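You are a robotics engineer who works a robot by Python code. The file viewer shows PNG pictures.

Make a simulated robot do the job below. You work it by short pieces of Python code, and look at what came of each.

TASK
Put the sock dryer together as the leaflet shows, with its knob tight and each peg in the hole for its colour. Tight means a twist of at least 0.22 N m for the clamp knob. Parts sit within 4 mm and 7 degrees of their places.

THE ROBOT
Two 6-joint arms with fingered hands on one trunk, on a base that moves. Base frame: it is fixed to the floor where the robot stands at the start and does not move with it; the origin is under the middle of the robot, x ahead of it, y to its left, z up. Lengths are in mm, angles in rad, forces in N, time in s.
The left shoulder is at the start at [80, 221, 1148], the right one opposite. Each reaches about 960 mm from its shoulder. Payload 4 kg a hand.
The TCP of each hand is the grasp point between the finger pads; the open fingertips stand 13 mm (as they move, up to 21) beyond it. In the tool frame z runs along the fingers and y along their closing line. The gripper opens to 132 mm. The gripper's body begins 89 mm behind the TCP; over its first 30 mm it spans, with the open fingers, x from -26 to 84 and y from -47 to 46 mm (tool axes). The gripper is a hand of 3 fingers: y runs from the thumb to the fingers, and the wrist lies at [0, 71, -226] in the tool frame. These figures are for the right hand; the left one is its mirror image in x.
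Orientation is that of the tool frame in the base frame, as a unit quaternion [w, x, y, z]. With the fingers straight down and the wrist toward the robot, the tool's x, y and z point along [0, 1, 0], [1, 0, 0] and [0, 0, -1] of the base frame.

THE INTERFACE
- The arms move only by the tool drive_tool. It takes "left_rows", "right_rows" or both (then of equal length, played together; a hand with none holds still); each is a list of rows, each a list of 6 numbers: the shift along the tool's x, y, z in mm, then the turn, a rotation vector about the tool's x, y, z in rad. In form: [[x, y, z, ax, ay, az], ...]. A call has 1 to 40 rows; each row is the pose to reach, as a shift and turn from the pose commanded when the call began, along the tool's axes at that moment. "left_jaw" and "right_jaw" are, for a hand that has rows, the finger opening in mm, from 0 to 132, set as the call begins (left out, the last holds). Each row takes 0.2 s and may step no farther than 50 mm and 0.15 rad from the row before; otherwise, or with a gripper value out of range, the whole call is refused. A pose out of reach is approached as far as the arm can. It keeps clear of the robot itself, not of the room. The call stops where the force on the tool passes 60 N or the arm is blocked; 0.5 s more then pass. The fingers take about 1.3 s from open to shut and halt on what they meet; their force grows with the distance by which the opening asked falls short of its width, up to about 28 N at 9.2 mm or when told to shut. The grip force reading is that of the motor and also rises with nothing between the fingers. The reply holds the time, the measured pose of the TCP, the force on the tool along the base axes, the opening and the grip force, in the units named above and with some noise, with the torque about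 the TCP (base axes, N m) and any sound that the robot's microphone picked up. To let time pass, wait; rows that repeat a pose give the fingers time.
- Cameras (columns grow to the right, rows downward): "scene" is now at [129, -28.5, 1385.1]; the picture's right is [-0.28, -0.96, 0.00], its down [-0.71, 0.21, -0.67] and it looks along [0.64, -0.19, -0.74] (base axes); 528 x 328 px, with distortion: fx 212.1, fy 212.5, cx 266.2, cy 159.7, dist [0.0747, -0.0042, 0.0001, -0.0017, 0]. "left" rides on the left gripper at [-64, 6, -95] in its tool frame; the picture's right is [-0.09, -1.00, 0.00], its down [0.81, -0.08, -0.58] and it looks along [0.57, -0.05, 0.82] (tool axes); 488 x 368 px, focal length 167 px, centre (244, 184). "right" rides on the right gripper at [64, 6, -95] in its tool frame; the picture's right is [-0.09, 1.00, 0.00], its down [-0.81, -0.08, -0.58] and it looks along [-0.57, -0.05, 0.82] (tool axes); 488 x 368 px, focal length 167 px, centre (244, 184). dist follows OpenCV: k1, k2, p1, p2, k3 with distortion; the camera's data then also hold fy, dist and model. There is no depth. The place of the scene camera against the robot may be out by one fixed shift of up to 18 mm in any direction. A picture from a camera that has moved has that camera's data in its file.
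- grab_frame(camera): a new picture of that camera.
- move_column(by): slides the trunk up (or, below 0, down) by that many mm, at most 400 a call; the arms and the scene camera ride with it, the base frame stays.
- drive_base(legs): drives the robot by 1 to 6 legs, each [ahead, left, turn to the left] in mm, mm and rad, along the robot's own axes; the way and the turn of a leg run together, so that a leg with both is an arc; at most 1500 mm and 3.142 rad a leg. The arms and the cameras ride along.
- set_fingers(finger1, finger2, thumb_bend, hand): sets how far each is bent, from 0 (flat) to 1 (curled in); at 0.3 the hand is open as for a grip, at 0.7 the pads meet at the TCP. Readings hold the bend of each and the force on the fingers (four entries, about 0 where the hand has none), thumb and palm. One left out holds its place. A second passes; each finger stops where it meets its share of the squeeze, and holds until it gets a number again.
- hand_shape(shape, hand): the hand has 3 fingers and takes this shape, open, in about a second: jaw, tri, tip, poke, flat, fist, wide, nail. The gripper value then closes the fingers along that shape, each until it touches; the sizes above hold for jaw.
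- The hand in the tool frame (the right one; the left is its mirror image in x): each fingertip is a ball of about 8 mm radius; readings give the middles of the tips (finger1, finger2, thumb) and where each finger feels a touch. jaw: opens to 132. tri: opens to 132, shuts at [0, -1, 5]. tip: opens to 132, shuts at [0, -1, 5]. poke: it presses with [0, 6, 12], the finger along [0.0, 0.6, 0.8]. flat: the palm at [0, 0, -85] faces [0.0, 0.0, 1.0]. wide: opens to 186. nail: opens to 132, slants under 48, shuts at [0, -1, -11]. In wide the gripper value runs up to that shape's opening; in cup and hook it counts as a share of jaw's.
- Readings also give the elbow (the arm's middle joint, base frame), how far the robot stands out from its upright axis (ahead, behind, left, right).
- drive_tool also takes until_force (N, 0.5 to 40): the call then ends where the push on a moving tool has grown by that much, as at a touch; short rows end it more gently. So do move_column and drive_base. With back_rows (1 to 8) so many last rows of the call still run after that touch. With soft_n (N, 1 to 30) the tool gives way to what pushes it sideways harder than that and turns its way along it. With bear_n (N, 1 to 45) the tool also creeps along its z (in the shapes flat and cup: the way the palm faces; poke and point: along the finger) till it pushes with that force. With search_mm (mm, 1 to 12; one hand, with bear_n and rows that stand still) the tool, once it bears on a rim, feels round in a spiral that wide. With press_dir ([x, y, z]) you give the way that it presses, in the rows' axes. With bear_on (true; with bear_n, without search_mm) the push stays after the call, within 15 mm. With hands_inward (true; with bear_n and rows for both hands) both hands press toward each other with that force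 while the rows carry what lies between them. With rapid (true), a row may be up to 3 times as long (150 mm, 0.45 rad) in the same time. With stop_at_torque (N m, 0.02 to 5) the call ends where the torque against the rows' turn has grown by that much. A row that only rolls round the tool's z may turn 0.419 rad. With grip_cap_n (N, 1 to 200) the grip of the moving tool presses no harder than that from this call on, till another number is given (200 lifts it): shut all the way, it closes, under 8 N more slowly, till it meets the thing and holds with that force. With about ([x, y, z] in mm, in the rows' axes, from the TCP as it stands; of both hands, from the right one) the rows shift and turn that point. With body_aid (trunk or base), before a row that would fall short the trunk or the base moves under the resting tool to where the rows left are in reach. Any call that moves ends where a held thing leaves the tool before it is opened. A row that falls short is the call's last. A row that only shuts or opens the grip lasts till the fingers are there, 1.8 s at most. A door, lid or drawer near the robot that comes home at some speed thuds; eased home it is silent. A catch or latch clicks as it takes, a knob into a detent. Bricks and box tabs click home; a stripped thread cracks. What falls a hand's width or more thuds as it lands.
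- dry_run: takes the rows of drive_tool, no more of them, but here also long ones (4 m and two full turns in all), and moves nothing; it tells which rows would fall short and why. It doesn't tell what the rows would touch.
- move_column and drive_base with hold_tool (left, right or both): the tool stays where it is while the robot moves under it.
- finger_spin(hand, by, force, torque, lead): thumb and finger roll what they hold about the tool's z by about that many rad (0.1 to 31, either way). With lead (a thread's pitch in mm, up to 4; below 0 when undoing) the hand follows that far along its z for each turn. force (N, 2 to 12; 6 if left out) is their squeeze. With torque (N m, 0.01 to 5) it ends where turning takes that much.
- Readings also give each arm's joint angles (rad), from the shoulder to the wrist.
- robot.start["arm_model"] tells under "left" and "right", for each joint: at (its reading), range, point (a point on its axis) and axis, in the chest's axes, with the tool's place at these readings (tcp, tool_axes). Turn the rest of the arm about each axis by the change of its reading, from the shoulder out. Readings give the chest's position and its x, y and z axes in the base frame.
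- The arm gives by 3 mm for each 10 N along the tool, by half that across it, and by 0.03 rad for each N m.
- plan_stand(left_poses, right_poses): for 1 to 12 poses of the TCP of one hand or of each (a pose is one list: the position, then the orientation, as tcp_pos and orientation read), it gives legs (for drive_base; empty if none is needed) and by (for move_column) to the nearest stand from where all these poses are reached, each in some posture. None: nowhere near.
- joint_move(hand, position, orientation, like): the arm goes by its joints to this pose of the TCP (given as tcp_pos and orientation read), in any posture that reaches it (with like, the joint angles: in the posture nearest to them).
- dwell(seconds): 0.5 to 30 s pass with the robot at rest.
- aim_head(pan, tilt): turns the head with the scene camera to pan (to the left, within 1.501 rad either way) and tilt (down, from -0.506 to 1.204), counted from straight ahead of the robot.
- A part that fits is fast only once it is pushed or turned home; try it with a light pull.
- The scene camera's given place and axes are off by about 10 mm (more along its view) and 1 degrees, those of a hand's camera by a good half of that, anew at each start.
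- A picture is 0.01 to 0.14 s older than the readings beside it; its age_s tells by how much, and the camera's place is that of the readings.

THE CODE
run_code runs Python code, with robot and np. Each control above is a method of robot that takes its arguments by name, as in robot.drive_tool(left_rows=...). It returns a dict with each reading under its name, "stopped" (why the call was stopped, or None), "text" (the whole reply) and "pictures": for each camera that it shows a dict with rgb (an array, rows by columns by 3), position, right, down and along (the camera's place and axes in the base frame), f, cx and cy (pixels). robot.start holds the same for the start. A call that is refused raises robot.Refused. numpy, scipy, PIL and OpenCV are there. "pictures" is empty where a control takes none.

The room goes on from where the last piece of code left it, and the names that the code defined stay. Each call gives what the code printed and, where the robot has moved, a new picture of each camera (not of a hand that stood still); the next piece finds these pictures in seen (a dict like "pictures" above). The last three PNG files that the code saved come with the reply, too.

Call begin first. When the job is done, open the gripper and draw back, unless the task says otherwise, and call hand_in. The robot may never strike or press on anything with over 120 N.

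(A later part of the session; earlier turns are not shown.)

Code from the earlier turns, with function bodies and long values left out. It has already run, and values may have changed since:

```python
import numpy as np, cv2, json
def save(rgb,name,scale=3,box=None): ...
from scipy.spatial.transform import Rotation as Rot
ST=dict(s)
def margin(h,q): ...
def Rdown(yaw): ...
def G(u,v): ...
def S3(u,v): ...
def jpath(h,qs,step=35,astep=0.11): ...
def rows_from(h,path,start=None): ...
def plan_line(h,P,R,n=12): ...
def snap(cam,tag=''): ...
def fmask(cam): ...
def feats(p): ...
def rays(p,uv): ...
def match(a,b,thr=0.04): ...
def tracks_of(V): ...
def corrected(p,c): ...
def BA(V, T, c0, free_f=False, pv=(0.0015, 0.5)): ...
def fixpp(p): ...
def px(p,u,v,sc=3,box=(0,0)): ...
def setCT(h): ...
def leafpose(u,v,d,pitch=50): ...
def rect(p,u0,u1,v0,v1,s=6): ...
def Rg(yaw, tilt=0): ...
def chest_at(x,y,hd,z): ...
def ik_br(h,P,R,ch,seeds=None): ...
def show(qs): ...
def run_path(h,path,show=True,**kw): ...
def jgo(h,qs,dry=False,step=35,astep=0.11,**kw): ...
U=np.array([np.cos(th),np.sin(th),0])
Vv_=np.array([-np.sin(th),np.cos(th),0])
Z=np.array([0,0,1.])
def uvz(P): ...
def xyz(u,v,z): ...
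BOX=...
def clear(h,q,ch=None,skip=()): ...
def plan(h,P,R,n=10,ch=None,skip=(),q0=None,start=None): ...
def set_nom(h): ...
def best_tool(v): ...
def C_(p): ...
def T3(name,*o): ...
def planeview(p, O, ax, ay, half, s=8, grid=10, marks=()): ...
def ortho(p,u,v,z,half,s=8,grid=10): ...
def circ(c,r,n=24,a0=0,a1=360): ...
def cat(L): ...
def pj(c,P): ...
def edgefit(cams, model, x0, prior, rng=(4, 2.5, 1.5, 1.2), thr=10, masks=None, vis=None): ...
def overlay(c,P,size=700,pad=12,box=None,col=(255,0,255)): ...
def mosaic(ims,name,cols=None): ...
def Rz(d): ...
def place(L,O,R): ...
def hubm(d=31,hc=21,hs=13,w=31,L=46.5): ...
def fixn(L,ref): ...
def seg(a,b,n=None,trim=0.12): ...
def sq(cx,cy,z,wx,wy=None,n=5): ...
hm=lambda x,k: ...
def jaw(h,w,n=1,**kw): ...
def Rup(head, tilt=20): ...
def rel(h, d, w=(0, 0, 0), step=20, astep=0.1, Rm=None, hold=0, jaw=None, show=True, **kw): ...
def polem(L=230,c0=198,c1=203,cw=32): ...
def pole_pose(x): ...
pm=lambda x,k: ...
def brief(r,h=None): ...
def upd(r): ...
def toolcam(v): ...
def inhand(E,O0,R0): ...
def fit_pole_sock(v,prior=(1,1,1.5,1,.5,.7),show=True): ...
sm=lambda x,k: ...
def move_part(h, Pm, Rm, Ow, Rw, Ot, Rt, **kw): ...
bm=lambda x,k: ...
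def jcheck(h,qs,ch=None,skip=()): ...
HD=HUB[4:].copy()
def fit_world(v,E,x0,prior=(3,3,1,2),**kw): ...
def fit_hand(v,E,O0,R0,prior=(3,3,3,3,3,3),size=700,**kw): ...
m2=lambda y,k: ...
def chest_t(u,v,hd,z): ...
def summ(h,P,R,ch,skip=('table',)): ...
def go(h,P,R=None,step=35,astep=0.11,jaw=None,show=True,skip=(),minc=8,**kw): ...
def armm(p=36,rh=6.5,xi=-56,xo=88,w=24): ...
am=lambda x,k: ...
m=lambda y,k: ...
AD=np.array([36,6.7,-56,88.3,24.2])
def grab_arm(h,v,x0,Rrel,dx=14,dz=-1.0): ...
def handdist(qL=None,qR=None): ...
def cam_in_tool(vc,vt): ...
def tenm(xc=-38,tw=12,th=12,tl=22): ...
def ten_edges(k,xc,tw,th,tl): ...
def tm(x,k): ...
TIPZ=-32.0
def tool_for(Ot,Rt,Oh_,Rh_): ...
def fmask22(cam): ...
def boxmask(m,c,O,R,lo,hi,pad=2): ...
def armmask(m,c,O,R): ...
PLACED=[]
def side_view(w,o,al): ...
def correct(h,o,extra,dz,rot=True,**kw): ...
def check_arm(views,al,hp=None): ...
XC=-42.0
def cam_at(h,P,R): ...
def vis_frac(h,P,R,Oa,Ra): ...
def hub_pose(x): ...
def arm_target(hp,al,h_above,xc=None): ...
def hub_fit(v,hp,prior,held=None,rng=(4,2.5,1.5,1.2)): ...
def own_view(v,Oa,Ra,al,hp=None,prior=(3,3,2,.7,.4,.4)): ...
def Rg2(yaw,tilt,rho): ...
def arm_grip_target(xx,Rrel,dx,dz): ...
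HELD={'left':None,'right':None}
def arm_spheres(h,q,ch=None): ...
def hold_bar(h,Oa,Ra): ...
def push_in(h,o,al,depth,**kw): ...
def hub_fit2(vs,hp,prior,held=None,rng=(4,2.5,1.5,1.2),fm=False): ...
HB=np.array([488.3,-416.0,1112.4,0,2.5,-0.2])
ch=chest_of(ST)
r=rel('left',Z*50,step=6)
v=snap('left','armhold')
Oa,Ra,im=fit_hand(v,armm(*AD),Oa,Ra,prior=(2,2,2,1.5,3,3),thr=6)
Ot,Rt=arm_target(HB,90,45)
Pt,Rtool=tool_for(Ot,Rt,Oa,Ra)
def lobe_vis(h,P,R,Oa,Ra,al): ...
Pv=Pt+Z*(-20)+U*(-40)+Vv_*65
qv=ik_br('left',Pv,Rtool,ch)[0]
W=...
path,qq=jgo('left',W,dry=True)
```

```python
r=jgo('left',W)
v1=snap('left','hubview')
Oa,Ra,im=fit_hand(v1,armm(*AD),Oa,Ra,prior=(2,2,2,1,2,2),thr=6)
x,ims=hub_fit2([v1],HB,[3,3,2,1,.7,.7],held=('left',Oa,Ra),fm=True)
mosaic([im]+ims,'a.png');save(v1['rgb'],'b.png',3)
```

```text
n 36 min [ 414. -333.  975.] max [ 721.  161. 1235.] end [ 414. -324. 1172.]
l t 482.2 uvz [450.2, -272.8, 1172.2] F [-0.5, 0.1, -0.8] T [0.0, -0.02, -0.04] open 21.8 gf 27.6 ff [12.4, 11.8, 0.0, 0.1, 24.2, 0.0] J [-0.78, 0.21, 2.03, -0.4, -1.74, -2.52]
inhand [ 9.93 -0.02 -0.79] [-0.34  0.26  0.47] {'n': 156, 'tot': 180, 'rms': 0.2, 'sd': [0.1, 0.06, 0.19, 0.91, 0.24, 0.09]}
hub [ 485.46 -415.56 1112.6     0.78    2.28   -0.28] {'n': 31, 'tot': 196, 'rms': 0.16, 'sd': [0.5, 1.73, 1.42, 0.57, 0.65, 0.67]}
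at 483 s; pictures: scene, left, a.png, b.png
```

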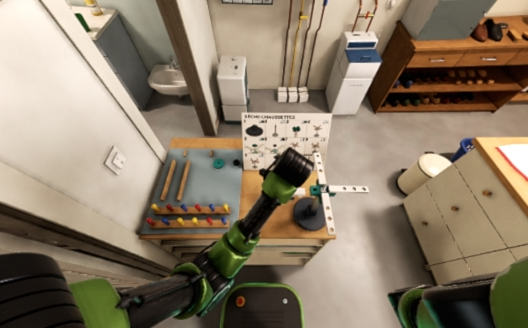

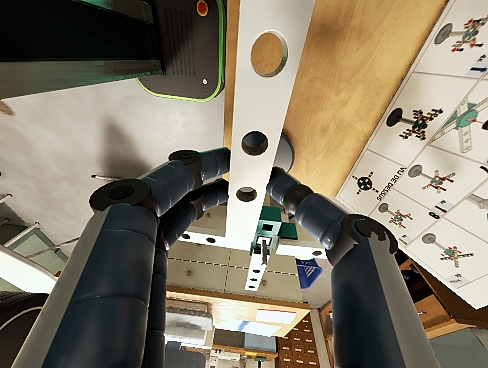

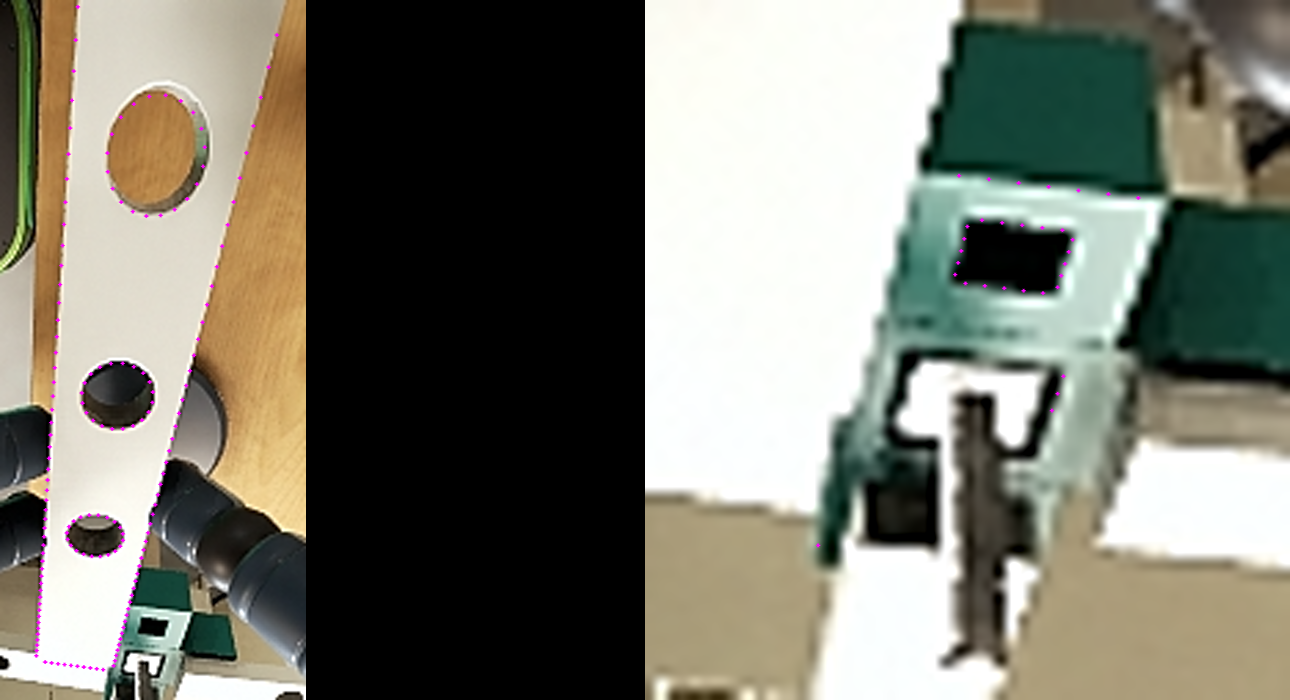

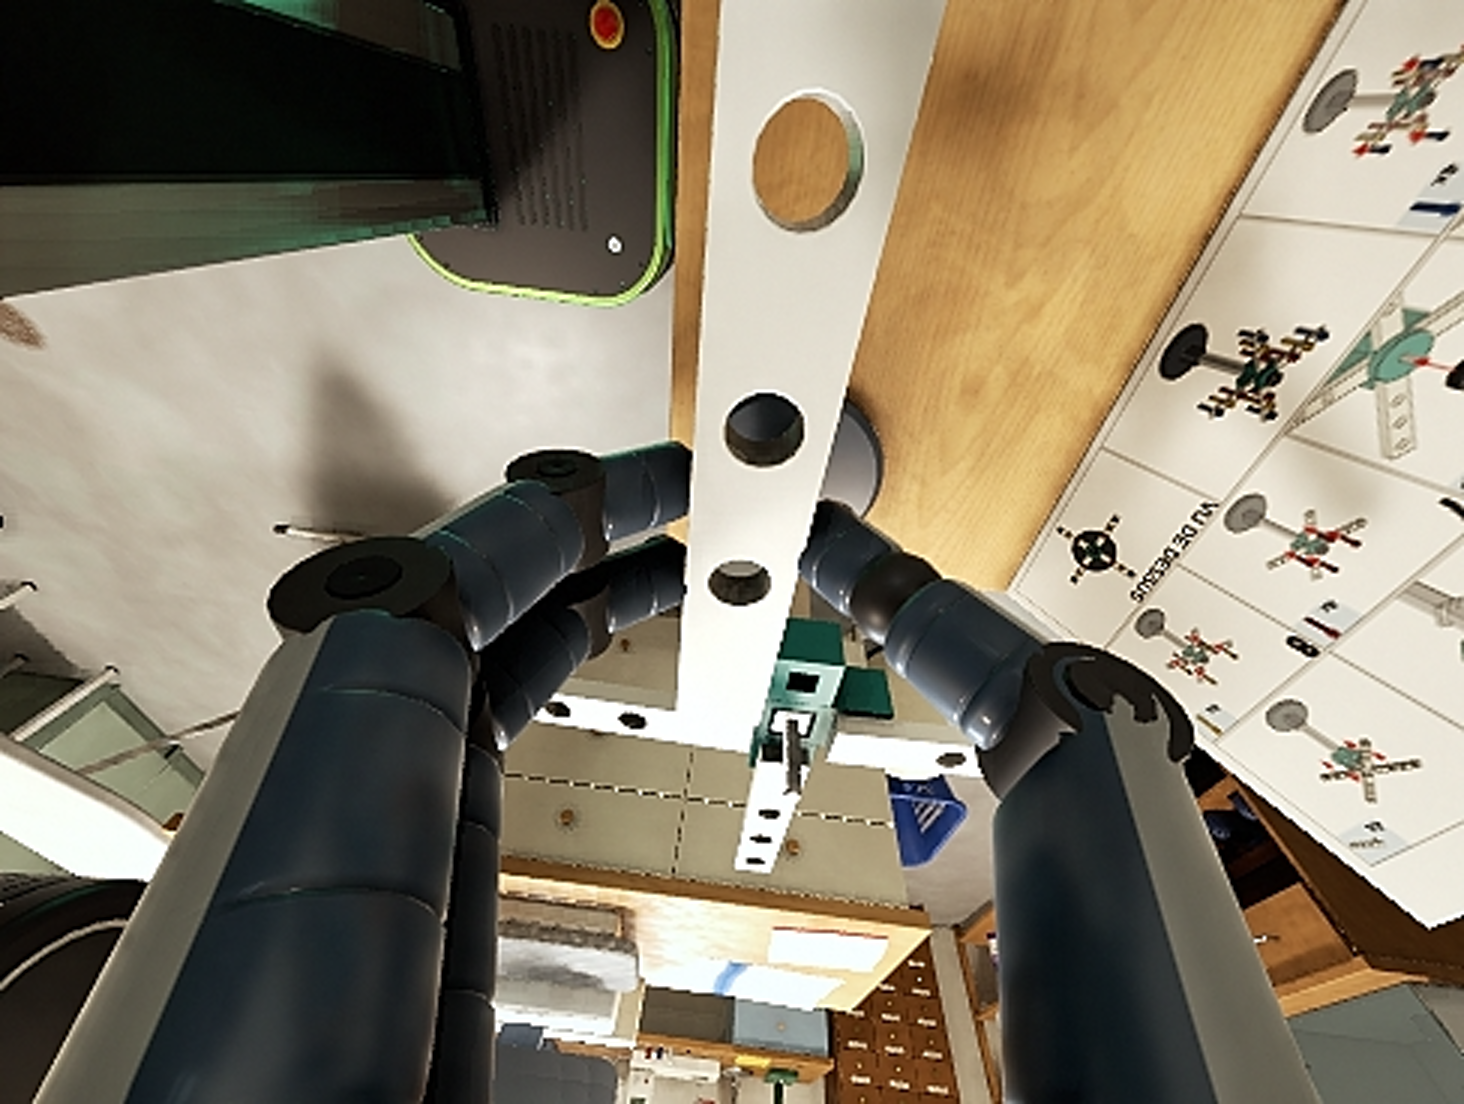

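```python
hold_bar('left',Oa,Ra)
go('left',Pv+Z*25,Rtool)
go('left',Pt+Z*5+U*(-42)+Vv_*(-35),Rtool)
v2=snap('left','hubview')
def arm_pose(hp,al,a):
    # a: out, side, up, roll, droop, yaw  about the tenon's root
    O,R=hub_pose(hp);Rt=R@Rz(al);Rr=Rt@Rot.from_rotvec(np.radians(a[3:6])).as_matrix()
    root=O+Rt@(np.array([31,0,0])+a[:3]);return root+Rr@[-XC,0,10],Rr
def asm_fit(vs,hp,AR,held=None,ph=(3,3,1.5,1,.7,.7),pa=(.5,.5,.7,1,2,1.5),pv=(.8,.8,.8,.15,.15,.15),rng=(3,2,1.2),fm=True):
    cs=[C_(v) for v in vs];als=list(AR);na=len(als)
    x0=np.r_[hp,np.concatenate([AR[a] for a in als]),np.zeros(6*len(vs))]
    def parts(x): return [place(hubm(*HD),*hub_pose(x[:6]))]+[place(armm(*AD),*arm_pose(x[:6],a,x[6+6*i:12+6*i])) for i,a in enumerate(als)]
    keep=[]
    for v,c in zip(vs,cs):
        mk=fmask22(v['cam']) if (fm and (held is None or v['cam']==held[0])) else np.full((368,488),255,np.uint8)
        if held is not None and v['cam']==held[0]:
            Pm,Rm=best_tool(v);armmask(mk,c,Pm+Rm@held[1],Rm@held[2])
        boxmask(mk,c,xyz(*hp[:3]),np.eye(3),(-4,-4,0),(4,4,35))
        mh=mk.copy()
        for a in als: armmask(mh,c,*arm_pose(hp,a,AR[a]))
        kk=[]
        for j,(P,_) in enumerate(parts(x0)):
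            uv=pj(c,P).round().astype(int);kk.append(((mh if j==0 else mk)[uv[:,1].clip(0,367),uv[:,0].clip(0,487)]>0)&(((P-c['position'])@c['along'])>10))
        keep.append(np.concatenate(kk))
    def tf(x,k,P):
        y=x[6+6*na+6*k:12+6*na+6*k];cp=cs[k]['position'];return (P-cp)@Rot.from_rotvec(np.radians(y[3:])).as_matrix().T+cp+y[:3]
    def m(x,k):
        pp=parts(x);P=np.vstack([p for p,_ in pp])[keep[k]];T_=np.vstack([t for _,t in pp])[keep[k]]
        return tf(x,k,P),T_
    x,info=edgefit(cs,m,x0,np.r_[ph,np.tile(pa,na),np.tile(pv,len(vs))],rng=rng,thr=8)
    AR2={a:x[6+6*i:12+6*i] for i,a in enumerate(als)}
    print('hub',x[:6],info['n'],info['tot'],info['rms'],info['sd'][:6])
    for a in als: print('  arm',a,AR2[a])
    print('  views',x[6+6*na:].reshape(-1,6))
    return dict(hp=x[:6],AR=AR2,tf=lambda k,P:tf(x,k,np.atleast_2d(P))[0],ims=[overlay(c,m(x,k)[0],900,10) for k,c in enumerate(cs)])
HB=np.array([486,-415.8,1112.5,0.5,2.3,-0.2])
AR={0:np.array([0,0,0,0,2.2,0.]),180:np.array([0,0,0,0,2.5,0.]),270:np.array([0,0,0,0,2.5,0.])}
A=asm_fit([v1,v2],HB,AR,held=('left',Oa,Ra),rng=(4,3,2,1.2))
mosaic(A['ims'],'a.png',1)
```

```text
l t 483.5 uvz [449.0, -271.0, 1195.8] F [0.2, 1.3, -0.4] T [-0.03, -0.02, 0.02] open 22.0 gf 28.2 ff [13.0, 12.2, 0.0, 0.0, 25.2, 0.0] J [-0.78, 0.24, 2.06, -0.42, -1.79, -2.55]
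l t 484.7 uvz [449.4, -373.8, 1196.7] F [-0.1, -0.4, -0.1] T [0.02, -0.01, -0.01] open 22.0 gf 28.2 ff [12.9, 12.2, 0.0, 0.0, 25.3, 0.1] J [-0.93, 0.42, 1.8, -0.48, -1.77, -2.4]
hub [ 485.59 -416.07 1113.      0.79    1.33   -0.1 ] 661 670 0.18 [0.71, 0.77, 0.73, 0.31, 0.39, 0.47]
  arm 0 [ 0.7   0.27  0.09  0.08  2.23 -0.55]
  arm 180 [0.35 0.1  0.28 0.32 1.95 0.11]
  arm 270 [ 0.33 -0.4   0.48  0.23  1.6  -0.13]
  views [[-0.21  0.66  0.39 -0.03  0.02 -0.02]
 [ 0.18 -0.67 -0.24 -0.06 -0.01  0.01]]
at 485 s; pictures: scene, left, a.png
```

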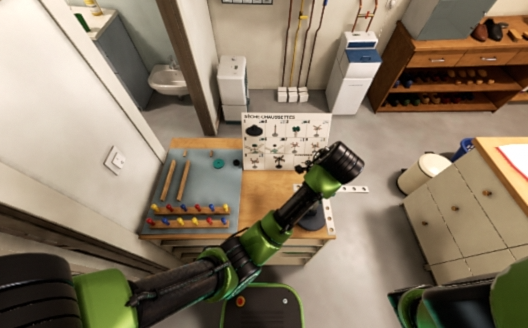

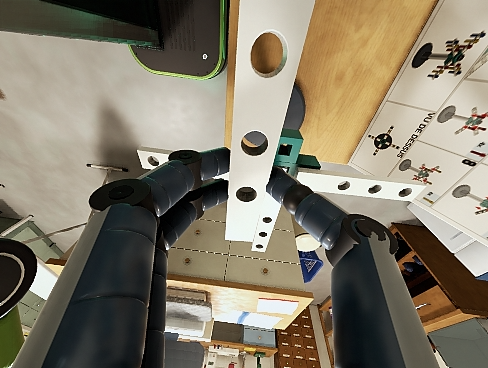

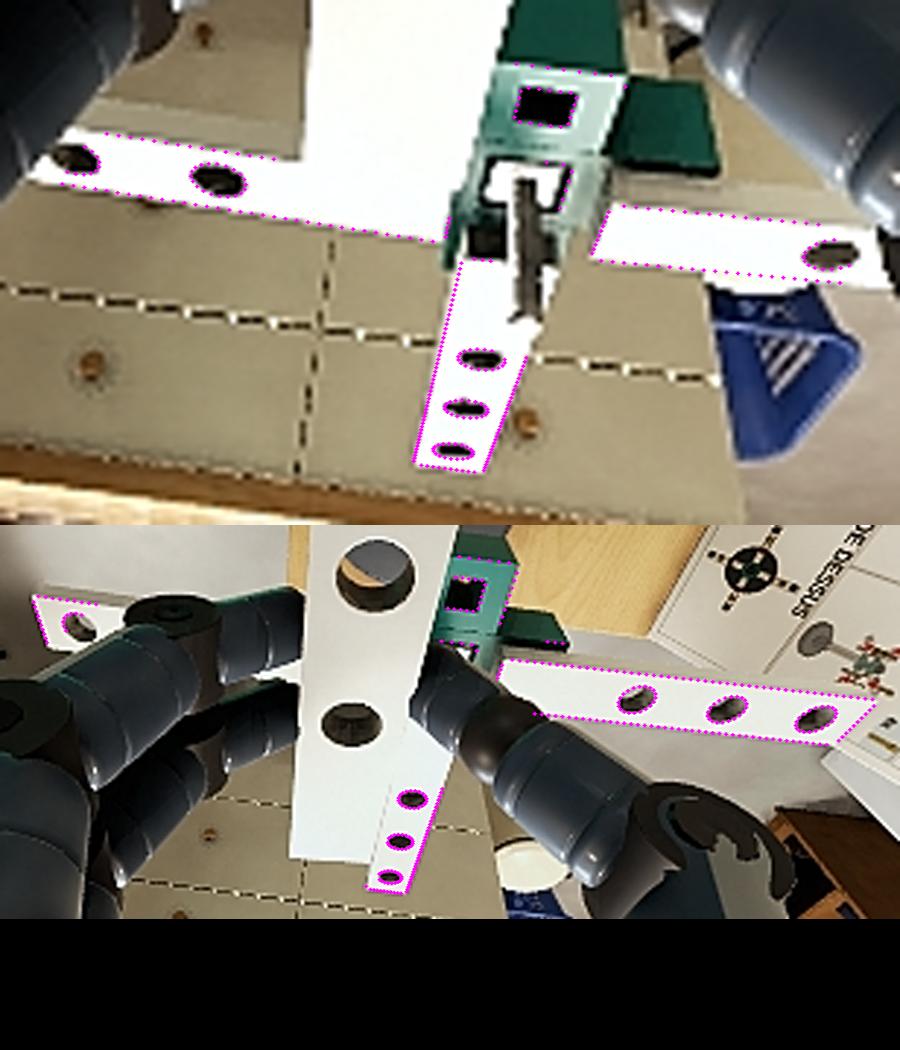

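```python
HB=A['hp'];AR=A['AR']
Oa,Ra,im=fit_hand(v2,armm(*AD),Oa,Ra,prior=(2,2,2,1,2,2),thr=6)
Pm,Rm=best_tool(v2)
move_part('left',Pm,Rm,Pm+Rm@Oa,Rm@Ra,*arm_target(HB,90,50))
v=snap('left','x');Pm,Rm=best_tool(v)
move_part('left',Pm,Rm,Pm+Rm@Oa,Rm@Ra,*arm_target(HB,90,6),step=6,until_force=2.5)
def own4(refs,al=90):
    global Oa,Ra
    v=snap('left','armhold');Oa,Ra,im=fit_hand(v,armm(*AD),Oa,Ra,prior=(2,2,2,1,2,2),thr=6,rng=(3,2,1.2))
    A=asm_fit(refs+[v],HB,AR,held=('left',Oa,Ra))
    Pm,Rm=best_tool(v);Ow,Rw=Pm+Rm@Oa,Rm@Ra
    O,Rh=hub_pose(A['hp']);Rt=Rh@Rz(al);hole=A['tf'](len(refs),O+Rt@[31,0,0]);tip=Ow+Rw@[XC,0,TIPZ];e=Rt.T@(tip-hole)
    print('tip-hole (out,side,up)',e,'rot',np.degrees(Rot.from_matrix(Rt.T@Rw).as_rotvec()))
    mosaic([im,A['ims'][-1]],'a.png')
    return dict(Oa=Oa,Ra=Ra,Pm=Pm,Rm=Rm,Ow=Ow,Rw=Rw,hub=A['hp'],e=e,Rt=Rt)
o=own4([v1,v2])
```

```text
inhand [ 9.82  0.11 -0.92] [-0.54 -0.32 -0.06] {'n': 160, 'tot': 180, 'rms': 0.22, 'sd': [0.08, 0.06, 0.14, 0.88, 0.18, 0.09]}
l t 486.4 uvz [485.2, -335.0, 1195.6] F [0.2, 0.1, 0.0] T [-0.01, -0.02, 0.06] open 22.2 gf 28.0 ff [12.8, 12.9, 0.0, 0.1, 25.8, 0.0] J [-0.82, 0.39, 1.83, -0.44, -1.72, -2.46]
l t 489.2 uvz [483.6, -334.3, 1151.4] F [-0.5, 0.2, -0.6] T [-0.01, 0.0, 0.0] open 22.4 gf 27.7 ff [13.0, 13.1, 0.0, 0.0, 26.2, 0.1] J [-0.82, 0.33, 1.78, -0.43, -1.62, -2.4]
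inhand [ 9.7   0.5  -1.11] [-0.36  0.37 -0.23] {'n': 163, 'tot': 180, 'rms': 0.19, 'sd': [0.07, 0.05, 0.14, 0.86, 0.16, 0.08]}
hub [ 485.93 -416.62 1112.71    0.81    1.15   -0.14] 878 890 0.18 [0.58, 0.69, 0.65, 0.3, 0.38, 0.46]
  arm 0 [ 0.8   0.26  0.22  0.12  2.16 -0.53]
  arm 180 [0.6  0.12 0.38 0.35 1.83 0.01]
  arm 270 [ 0.51 -0.48  0.52  0.3   1.72 -0.14]
  views [[-0.37  0.6   0.24 -0.01  0.02 -0.03]
 [ 0.1  -0.47 -0.37 -0.03  0.02  0.02]
 [ 0.29 -0.17  0.05  0.01 -0.04 -0.  ]]
tip-hole (out,side,up) [0.08 1.55 7.35] rot [0.54 0.35 0.38]
at 490 s; pictures: scene, left, a.png
```

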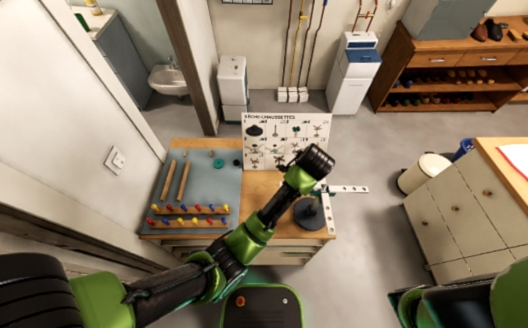

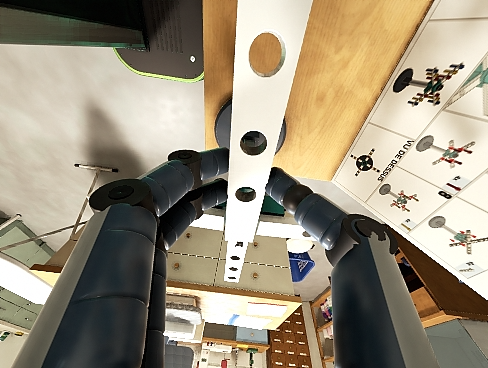

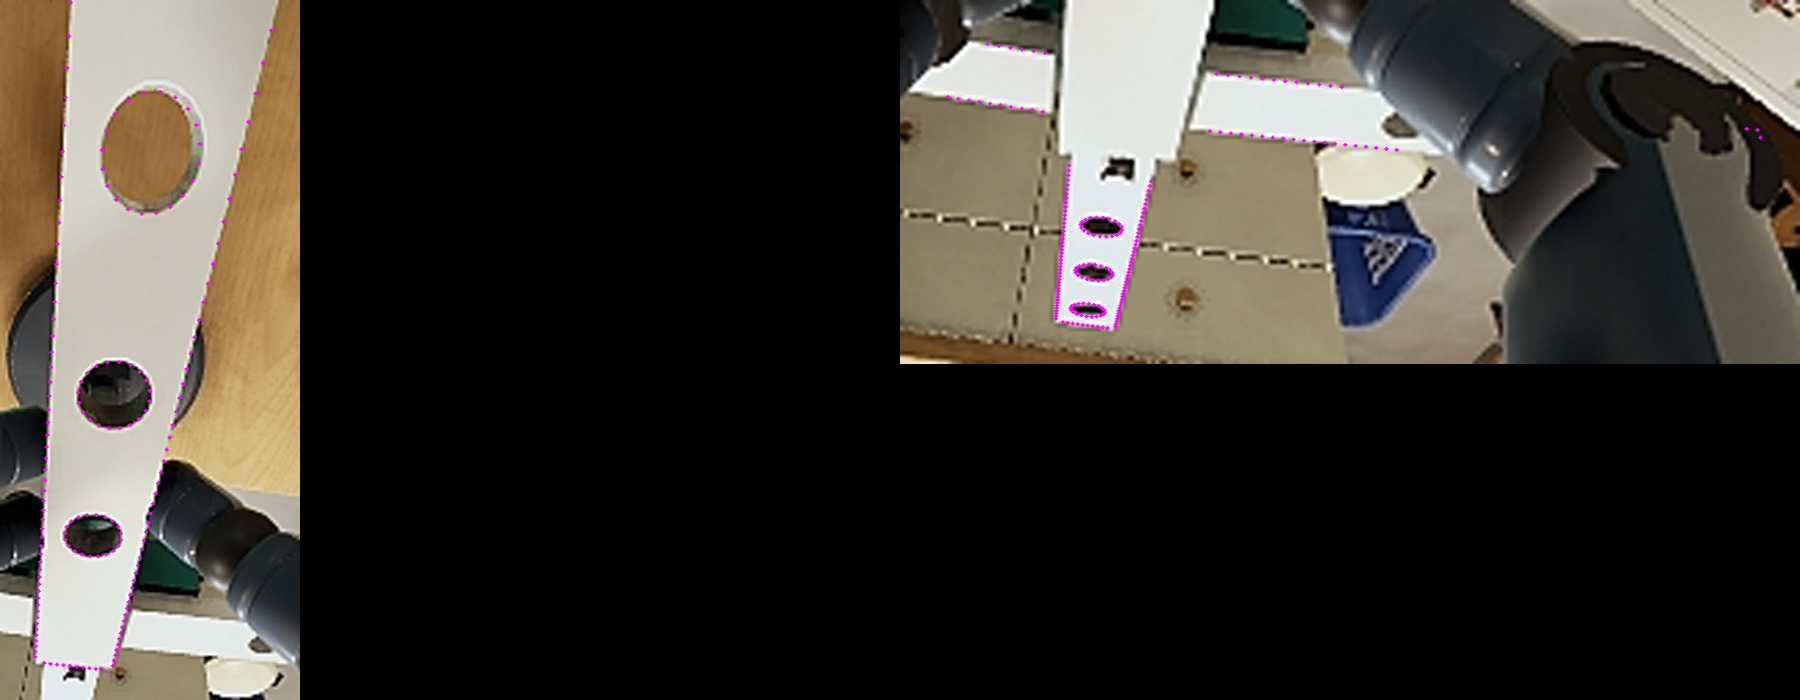

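```python
correct('left',o,np.zeros(3),-4,rot=False,until_force=2.5)
o=own4([v1,v2])
```

```text
l t 490.6 uvz [484.1, -335.4, 1147.1] F [1.1, 0.8, -1.2] T [0.02, -0.02, -0.01] open 22.4 gf 28.1 ff [13.1, 13.1, 0.0, 0.0, 26.2, 0.0] J [-0.82, 0.33, 1.77, -0.43, -1.61, -2.4]
inhand [ 9.72  0.49 -1.1 ] [-0.32 -0.02 -0.03] {'n': 163, 'tot': 180, 'rms': 0.2, 'sd': [0.08, 0.05, 0.14, 0.86, 0.16, 0.08]}
hub [ 485.7  -416.83 1112.51    0.83    1.13   -0.14] 905 914 0.18 [0.58, 0.67, 0.64, 0.3, 0.38, 0.45]
  arm 0 [ 0.77  0.27  0.25  0.13  2.18 -0.54]
  arm 180 [0.77 0.09 0.42 0.43 1.88 0.06]
  arm 270 [ 0.57 -0.35  0.41  0.23  1.67 -0.24]
  views [[-0.11  0.56  0.28 -0.01  0.01 -0.03]
 [ 0.28 -0.33 -0.28 -0.03 -0.    0.02]
 [-0.17 -0.29 -0.14  0.02 -0.01 -0.  ]]
tip-hole (out,side,up) [-0.3   0.07  3.02] rot [0.92 0.27 0.33]
at 491 s; pictures: scene, left, a.png
```

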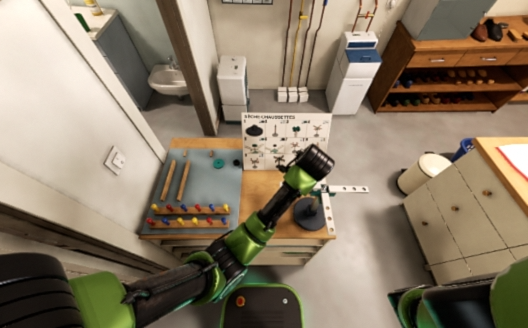

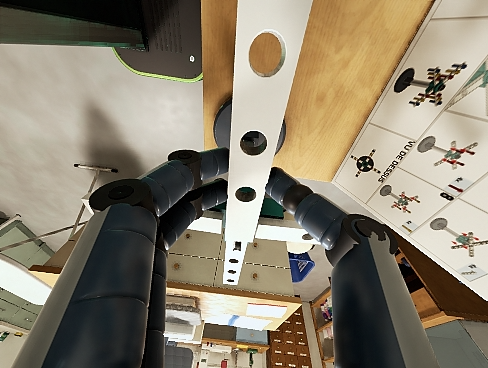

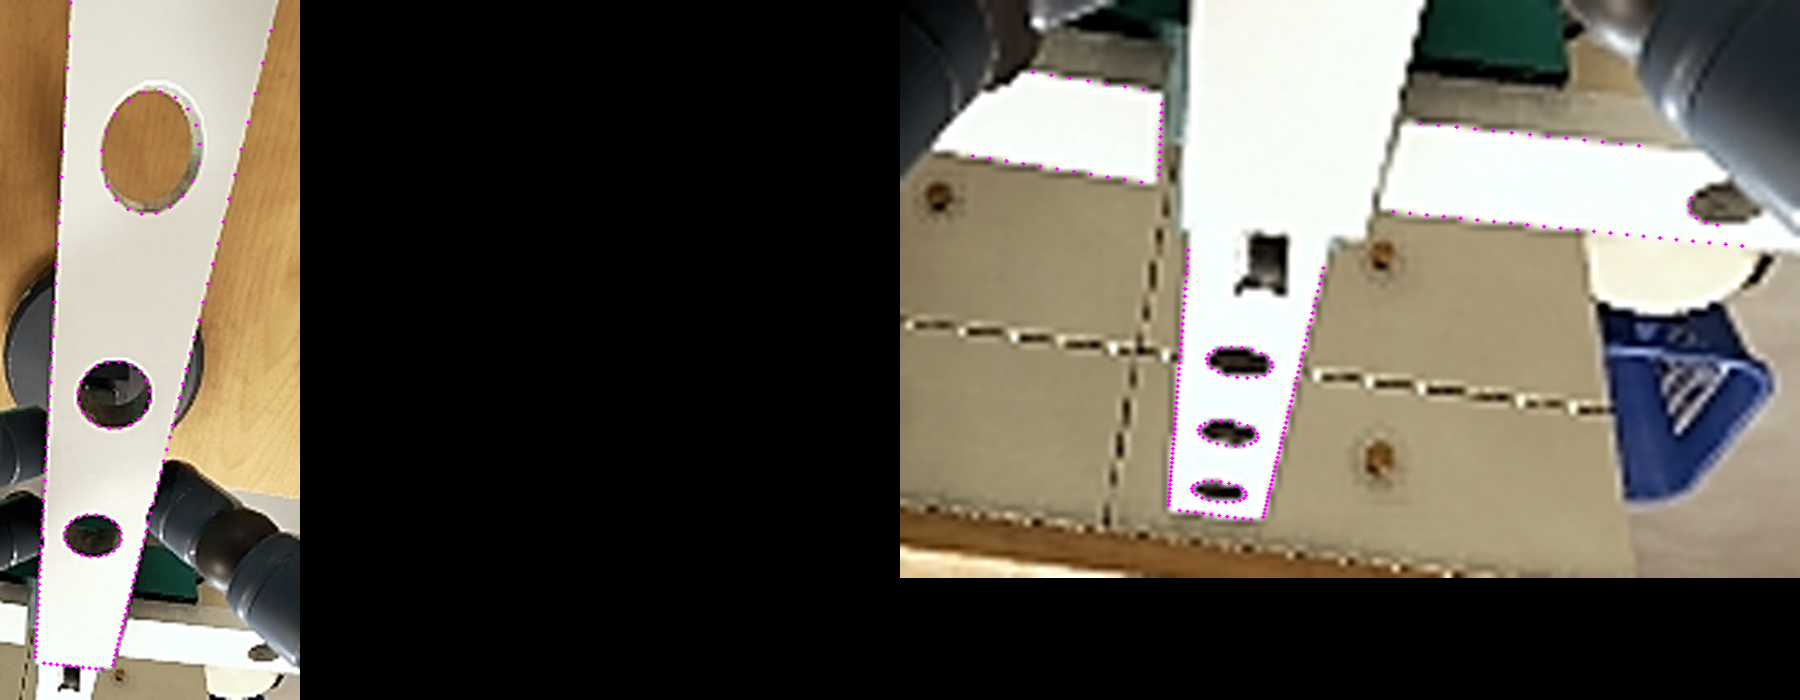

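```python
def push4(o,depth,d=np.zeros(3)):
    Rb=o['Ra'];r=rel('left',-o['Rt'][:,2]*(o['e'][2]+depth)+d,step=1.2,until_force=2.2)
    o=own4([v1,v2]);print(ST['left_mean force'],'pivot',np.degrees(Rot.from_matrix(o['Ra']@Rb.T).as_rotvec()));return o
o=push4(o,4,Vv_*0.2)
```

```text
l t 493.1 uvz [486.0, -333.9, 1140.2] F [-0.5, -0.1, -0.6] T [0.02, -0.03, -0.02] open 23.0 gf 28.1 ff [12.8, 13.9, 0.0, 0.1, 26.6, 0.0] J [-0.82, 0.32, 1.76, -0.43, -1.59, -2.4]
inhand [ 9.55  2.2  -1.41] [ 0.33  1.14 -0.44] {'n': 167, 'tot': 180, 'rms': 0.2, 'sd': [0.09, 0.05, 0.14, 0.83, 0.15, 0.07]}
hub [ 486.01 -416.41 1112.52    0.83    1.07   -0.11] 913 931 0.18 [0.58, 0.67, 0.63, 0.3, 0.38, 0.45]
  arm 0 [ 0.88  0.24  0.18  0.03  2.11 -0.46]
  arm 180 [ 0.93 -0.03  0.38  0.62  1.95  0.32]
  arm 270 [ 0.53 -0.28  0.46  0.17  1.67 -0.19]
  views [[-0.23 -0.    0.35  0.03  0.02 -0.09]
 [ 0.06 -0.75 -0.32 -0.01 -0.01 -0.06]
 [ 0.2   0.72 -0.17 -0.07 -0.01  0.13]]
tip-hole (out,side,up) [-0.68  0.84 -2.03] rot [0.43 1.37 0.93]
[-0.37, 0.35, -0.45] pivot [ 0.33  1.14 -0.44]
at 494 s; pictures: scene, left, a.png
```

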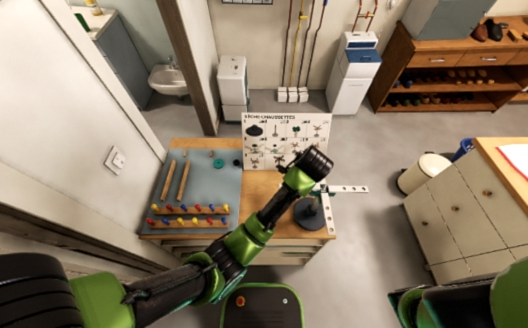

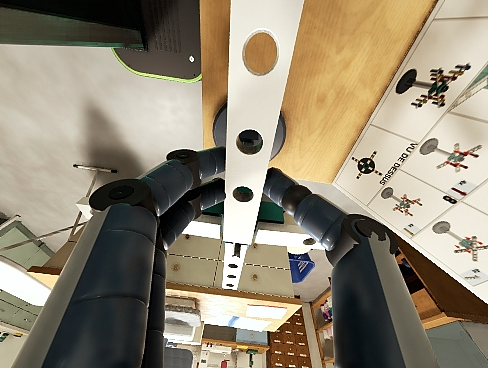

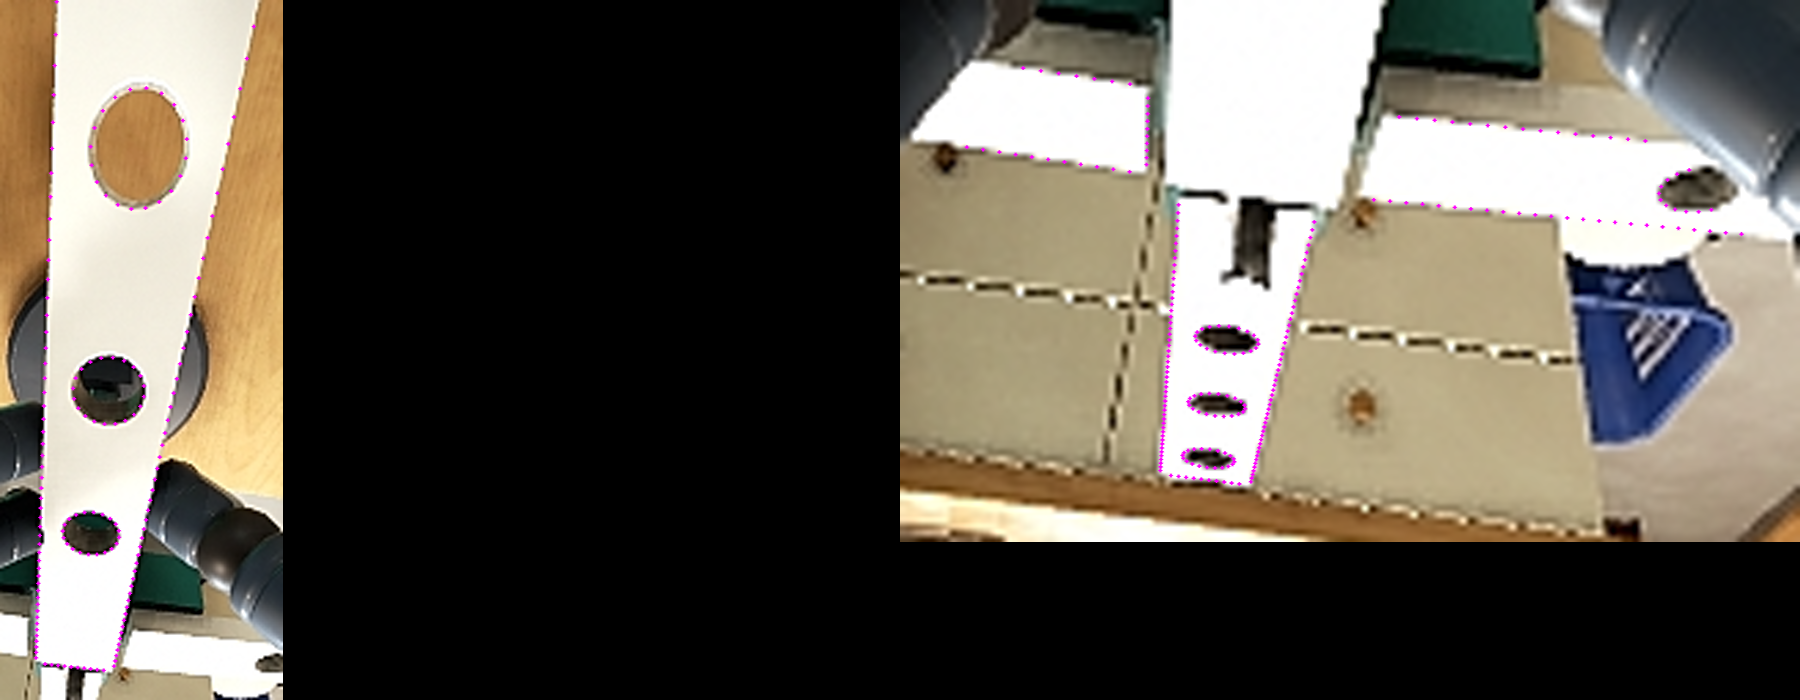

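```python
o=push4(o,5.5,-U*0.5)
```

```text
l t 494.7 uvz [485.7, -333.7, 1137.6] F [-0.1, 0.0, 0.1] T [-0.02, 0.04, 0.01] open 23.3 gf 27.7 ff [13.4, 13.0, 0.0, 0.0, 26.4, 0.0] J [-0.82, 0.31, 1.76, -0.43, -1.58, -2.39]
inhand [ 9.62  2.03 -1.42] [ 0.21 -0.33  0.25] {'n': 168, 'tot': 180, 'rms': 0.19, 'sd': [0.06, 0.05, 0.12, 0.83, 0.14, 0.07]}
hub [ 485.95 -416.23 1112.59    0.89    1.09   -0.06] 936 946 0.18 [0.57, 0.66, 0.63, 0.3, 0.38, 0.45]
  arm 0 [ 0.83  0.26  0.17 -0.04  2.1  -0.42]
  arm 180 [0.9  0.02 0.45 0.58 2.08 0.4 ]
  arm 270 [ 0.51 -0.37  0.4   0.26  1.55  0.01]
  views [[ 0.   -0.07  0.49  0.06 -0.03 -0.2 ]
 [ 0.12 -0.9  -0.2   0.03 -0.05 -0.17]
 [-0.1   0.96 -0.41 -0.15  0.07  0.35]]
tip-hole (out,side,up) [-0.72  1.18 -5.76] rot [0.19 1.03 0.62]
[0.1, -0.13, -0.23] pivot [ 0.21 -0.33  0.25]
at 495 s; pictures: scene, left, a.png
```

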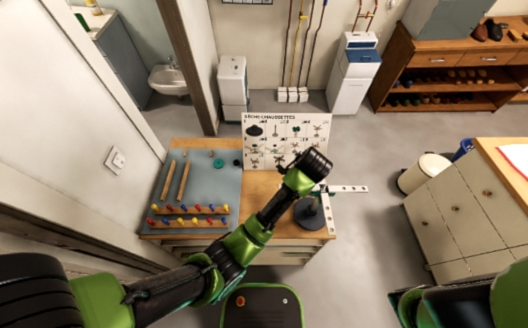

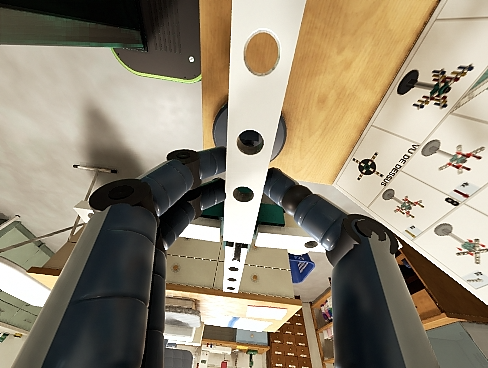

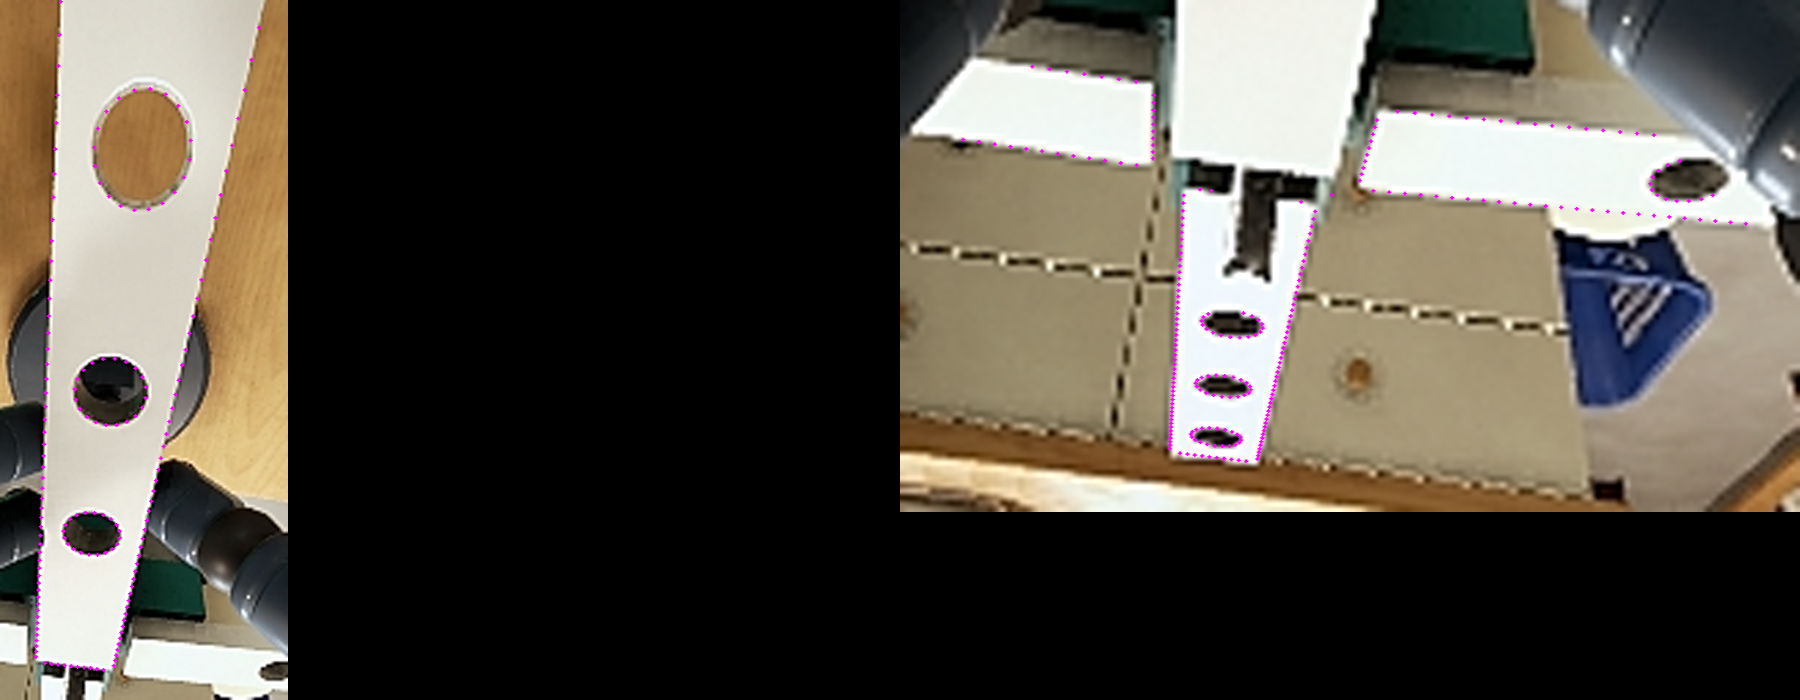

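```python
o=push4(o,14)
if abs(o['e'][2]+14)<2.5: o=push4(o,22.3)
```

```text
l t 497.2 uvz [484.2, -333.7, 1128.6] F [0.2, -1.0, -0.6] T [0.01, 0.0, -0.05] open 23.3 gf 27.7 ff [13.4, 13.0, 0.1, 0.0, 26.4, 0.0] J [-0.82, 0.3, 1.75, -0.43, -1.56, -2.38]
inhand [ 9.61  2.05 -1.44] [ 0.16 -0.    0.04] {'n': 168, 'tot': 180, 'rms': 0.2, 'sd': [0.06, 0.05, 0.12, 0.83, 0.14, 0.07]}
hub [ 486.09 -416.18 1112.35    0.72    1.03   -0.03] 944 953 0.19 [0.58, 0.69, 0.63, 0.31, 0.38, 0.45]
  arm 0 [ 1.13  0.18 -0.05 -0.11  2.   -0.24]
  arm 180 [0.49 0.15 0.48 0.46 1.81 0.29]
  arm 270 [ 0.39 -1.    0.52  0.66  1.6   0.69]
  views [[-0.41 -0.08  0.73  0.07 -0.09 -0.21]
 [-0.07 -1.03 -0.14  0.03 -0.05 -0.15]
 [ 0.49  1.09 -0.78 -0.17  0.15  0.32]]
tip-hole (out,side,up) [ -1.15   2.21 -14.48] rot [0.01 1.03 0.81]
[-0.07, -0.04, -0.28] pivot [ 0.16 -0.    0.04]
l t 499.4 uvz [484.8, -331.3, 1121.6] F [-0.2, -0.4, -1.5] T [0.02, -0.01, -0.03] open 22.8 gf 27.3 ff [12.8, 12.0, 0.0, 0.1, 24.7, 0.1] J [-0.82, 0.3, 1.73, -0.43, -1.55, -2.37]
inhand [ 9.63  1.85 -1.22] [0.3  0.09 0.09] {'n': 169, 'tot': 180, 'rms': 0.19, 'sd': [0.06, 0.05, 0.12, 0.88, 0.16, 0.07]}
hub [ 485.75 -415.91 1112.5     0.96    1.09   -0.07] 950 962 0.19 [0.57, 0.63, 0.6, 0.29, 0.35, 0.45]
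  arm 0 [ 0.91  0.16 -0.   -0.27  2.1  -0.36]
  arm 180 [0.48 0.09 0.22 0.69 1.68 0.27]
  arm 270 [ 0.43 -0.35  0.49  0.5   1.57  0.16]
  views [[ 0.07 -0.19  0.84  0.08 -0.08 -0.27]
 [ 0.29 -1.24 -0.1   0.04 -0.09 -0.27]
 [-0.37  1.43 -0.89 -0.22  0.15  0.51]]
tip-hole (out,side,up) [ -0.23   0.7  -21.72] rot [-0.27  1.11  0.45]
[0.2, -0.04, -0.29] pivot [0.3  0.09 0.09]
at 500 s; pictures: scene, left, a.png
```

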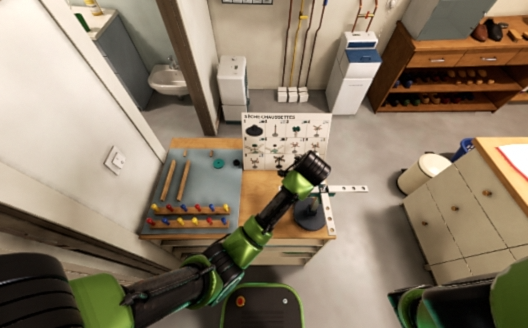

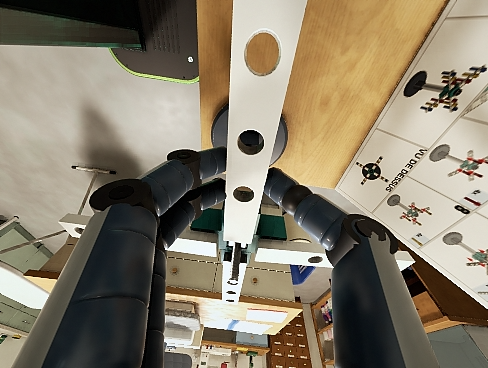

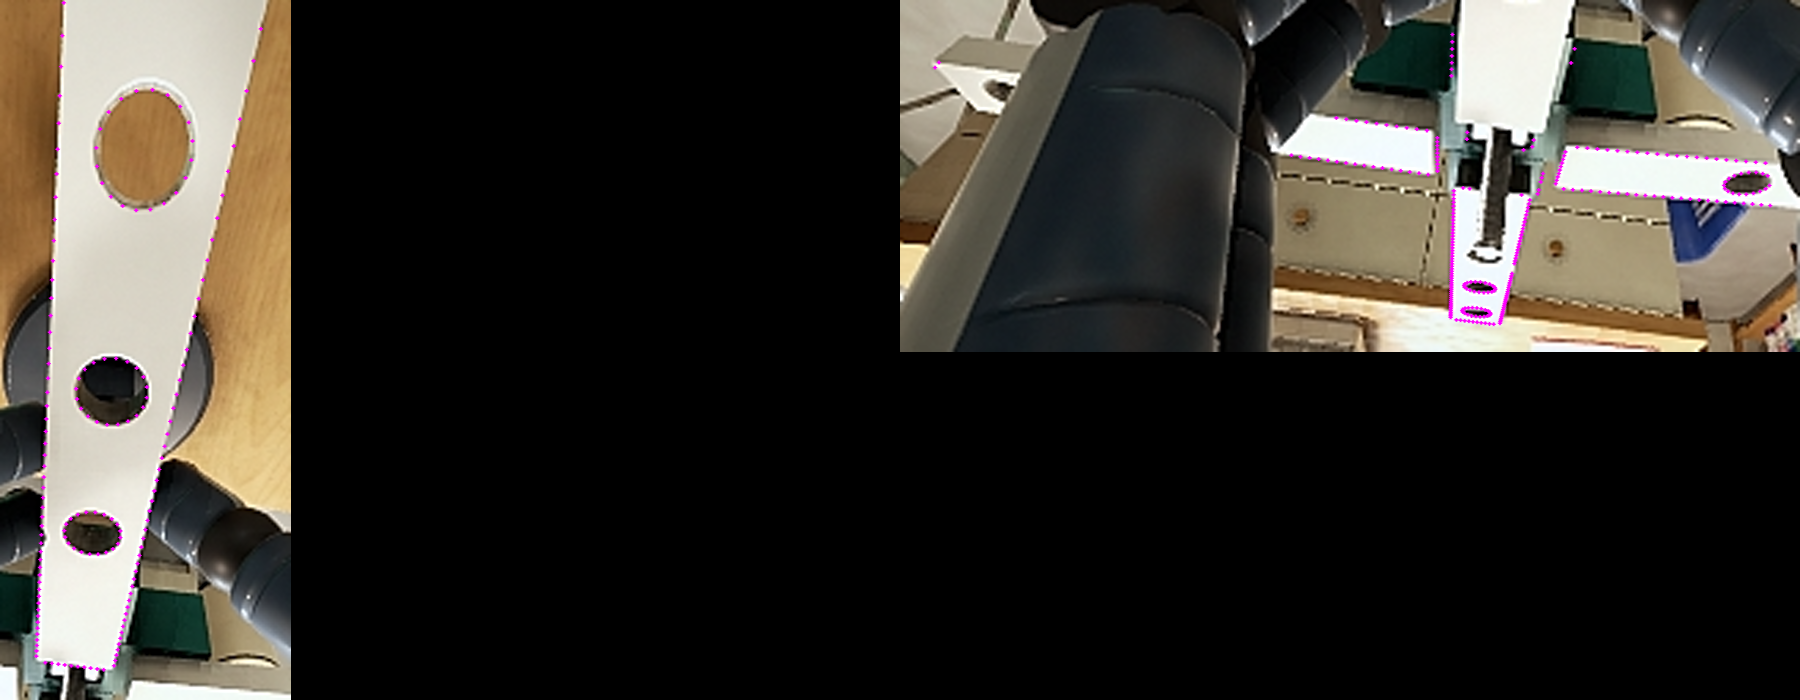

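```python
r=jaw('left',42,2)
r=rel('left',Z*65,step=10)
HELD['left']=None;PLACED.append(90)
BOX['arm90']=([470,-400,1098],[504,-251,1126])
va=snap('left','four')
go('left',xyz(486,-410,1200),None,jaw=60)
vb=snap('left','four')
AR[90]=np.array([0,0,0,0,2.,0]);HB=np.array([486,-414.5,1112.5,0.9,0,0])
A=asm_fit([va,vb],HB,AR,fm=False,rng=(4,3,2,1.2),ph=(3,3,1.5,1,1.5,1.5))
mosaic(A['ims'],'a.png')
```

```text
l t 503.2 uvz [485.2, -332.1, 1186.0] F [0.0, -0.4, 1.0] T [-0.01, 0.03, -0.02] open 41.8 gf 0.2 ff [0.1, 0.0, 0.0, 0.0, 0.0, 0.0] J [-0.81, 0.37, 1.83, -0.43, -1.7, -2.45]
l t 504.8 uvz [485.9, -410.0, 1199.4] F [-0.7, 0.8, -0.5] T [-0.02, 0.07, 0.0] open 59.2 gf 0.0 ff [0.0, 0.0, 0.1, 0.1, 0.0, 0.1] J [-0.92, 0.53, 1.62, -0.48, -1.69, -2.35]
hub [ 485.8  -413.97 1111.92    1.44    0.2    -0.04] 1193 1480 0.17 [0.66, 0.65, 0.65, 0.22, 0.53, 0.57]
  arm 0 [ 0.98  0.06 -0.08  0.26  1.75 -0.16]
  arm 180 [ 1.06  0.14  0.29 -0.41  1.86  0.09]
  arm 270 [ 0.66 -0.38  0.78  0.16  1.5  -0.05]
  arm 90 [ 0.89  0.31 -0.4  -0.27  2.    0.03]
  views [[ 0.2  -0.04  0.4  -0.03 -0.06  0.03]
 [-0.21  0.08 -0.56  0.02  0.07 -0.01]]
at 505 s; pictures: scene, left, a.png
```

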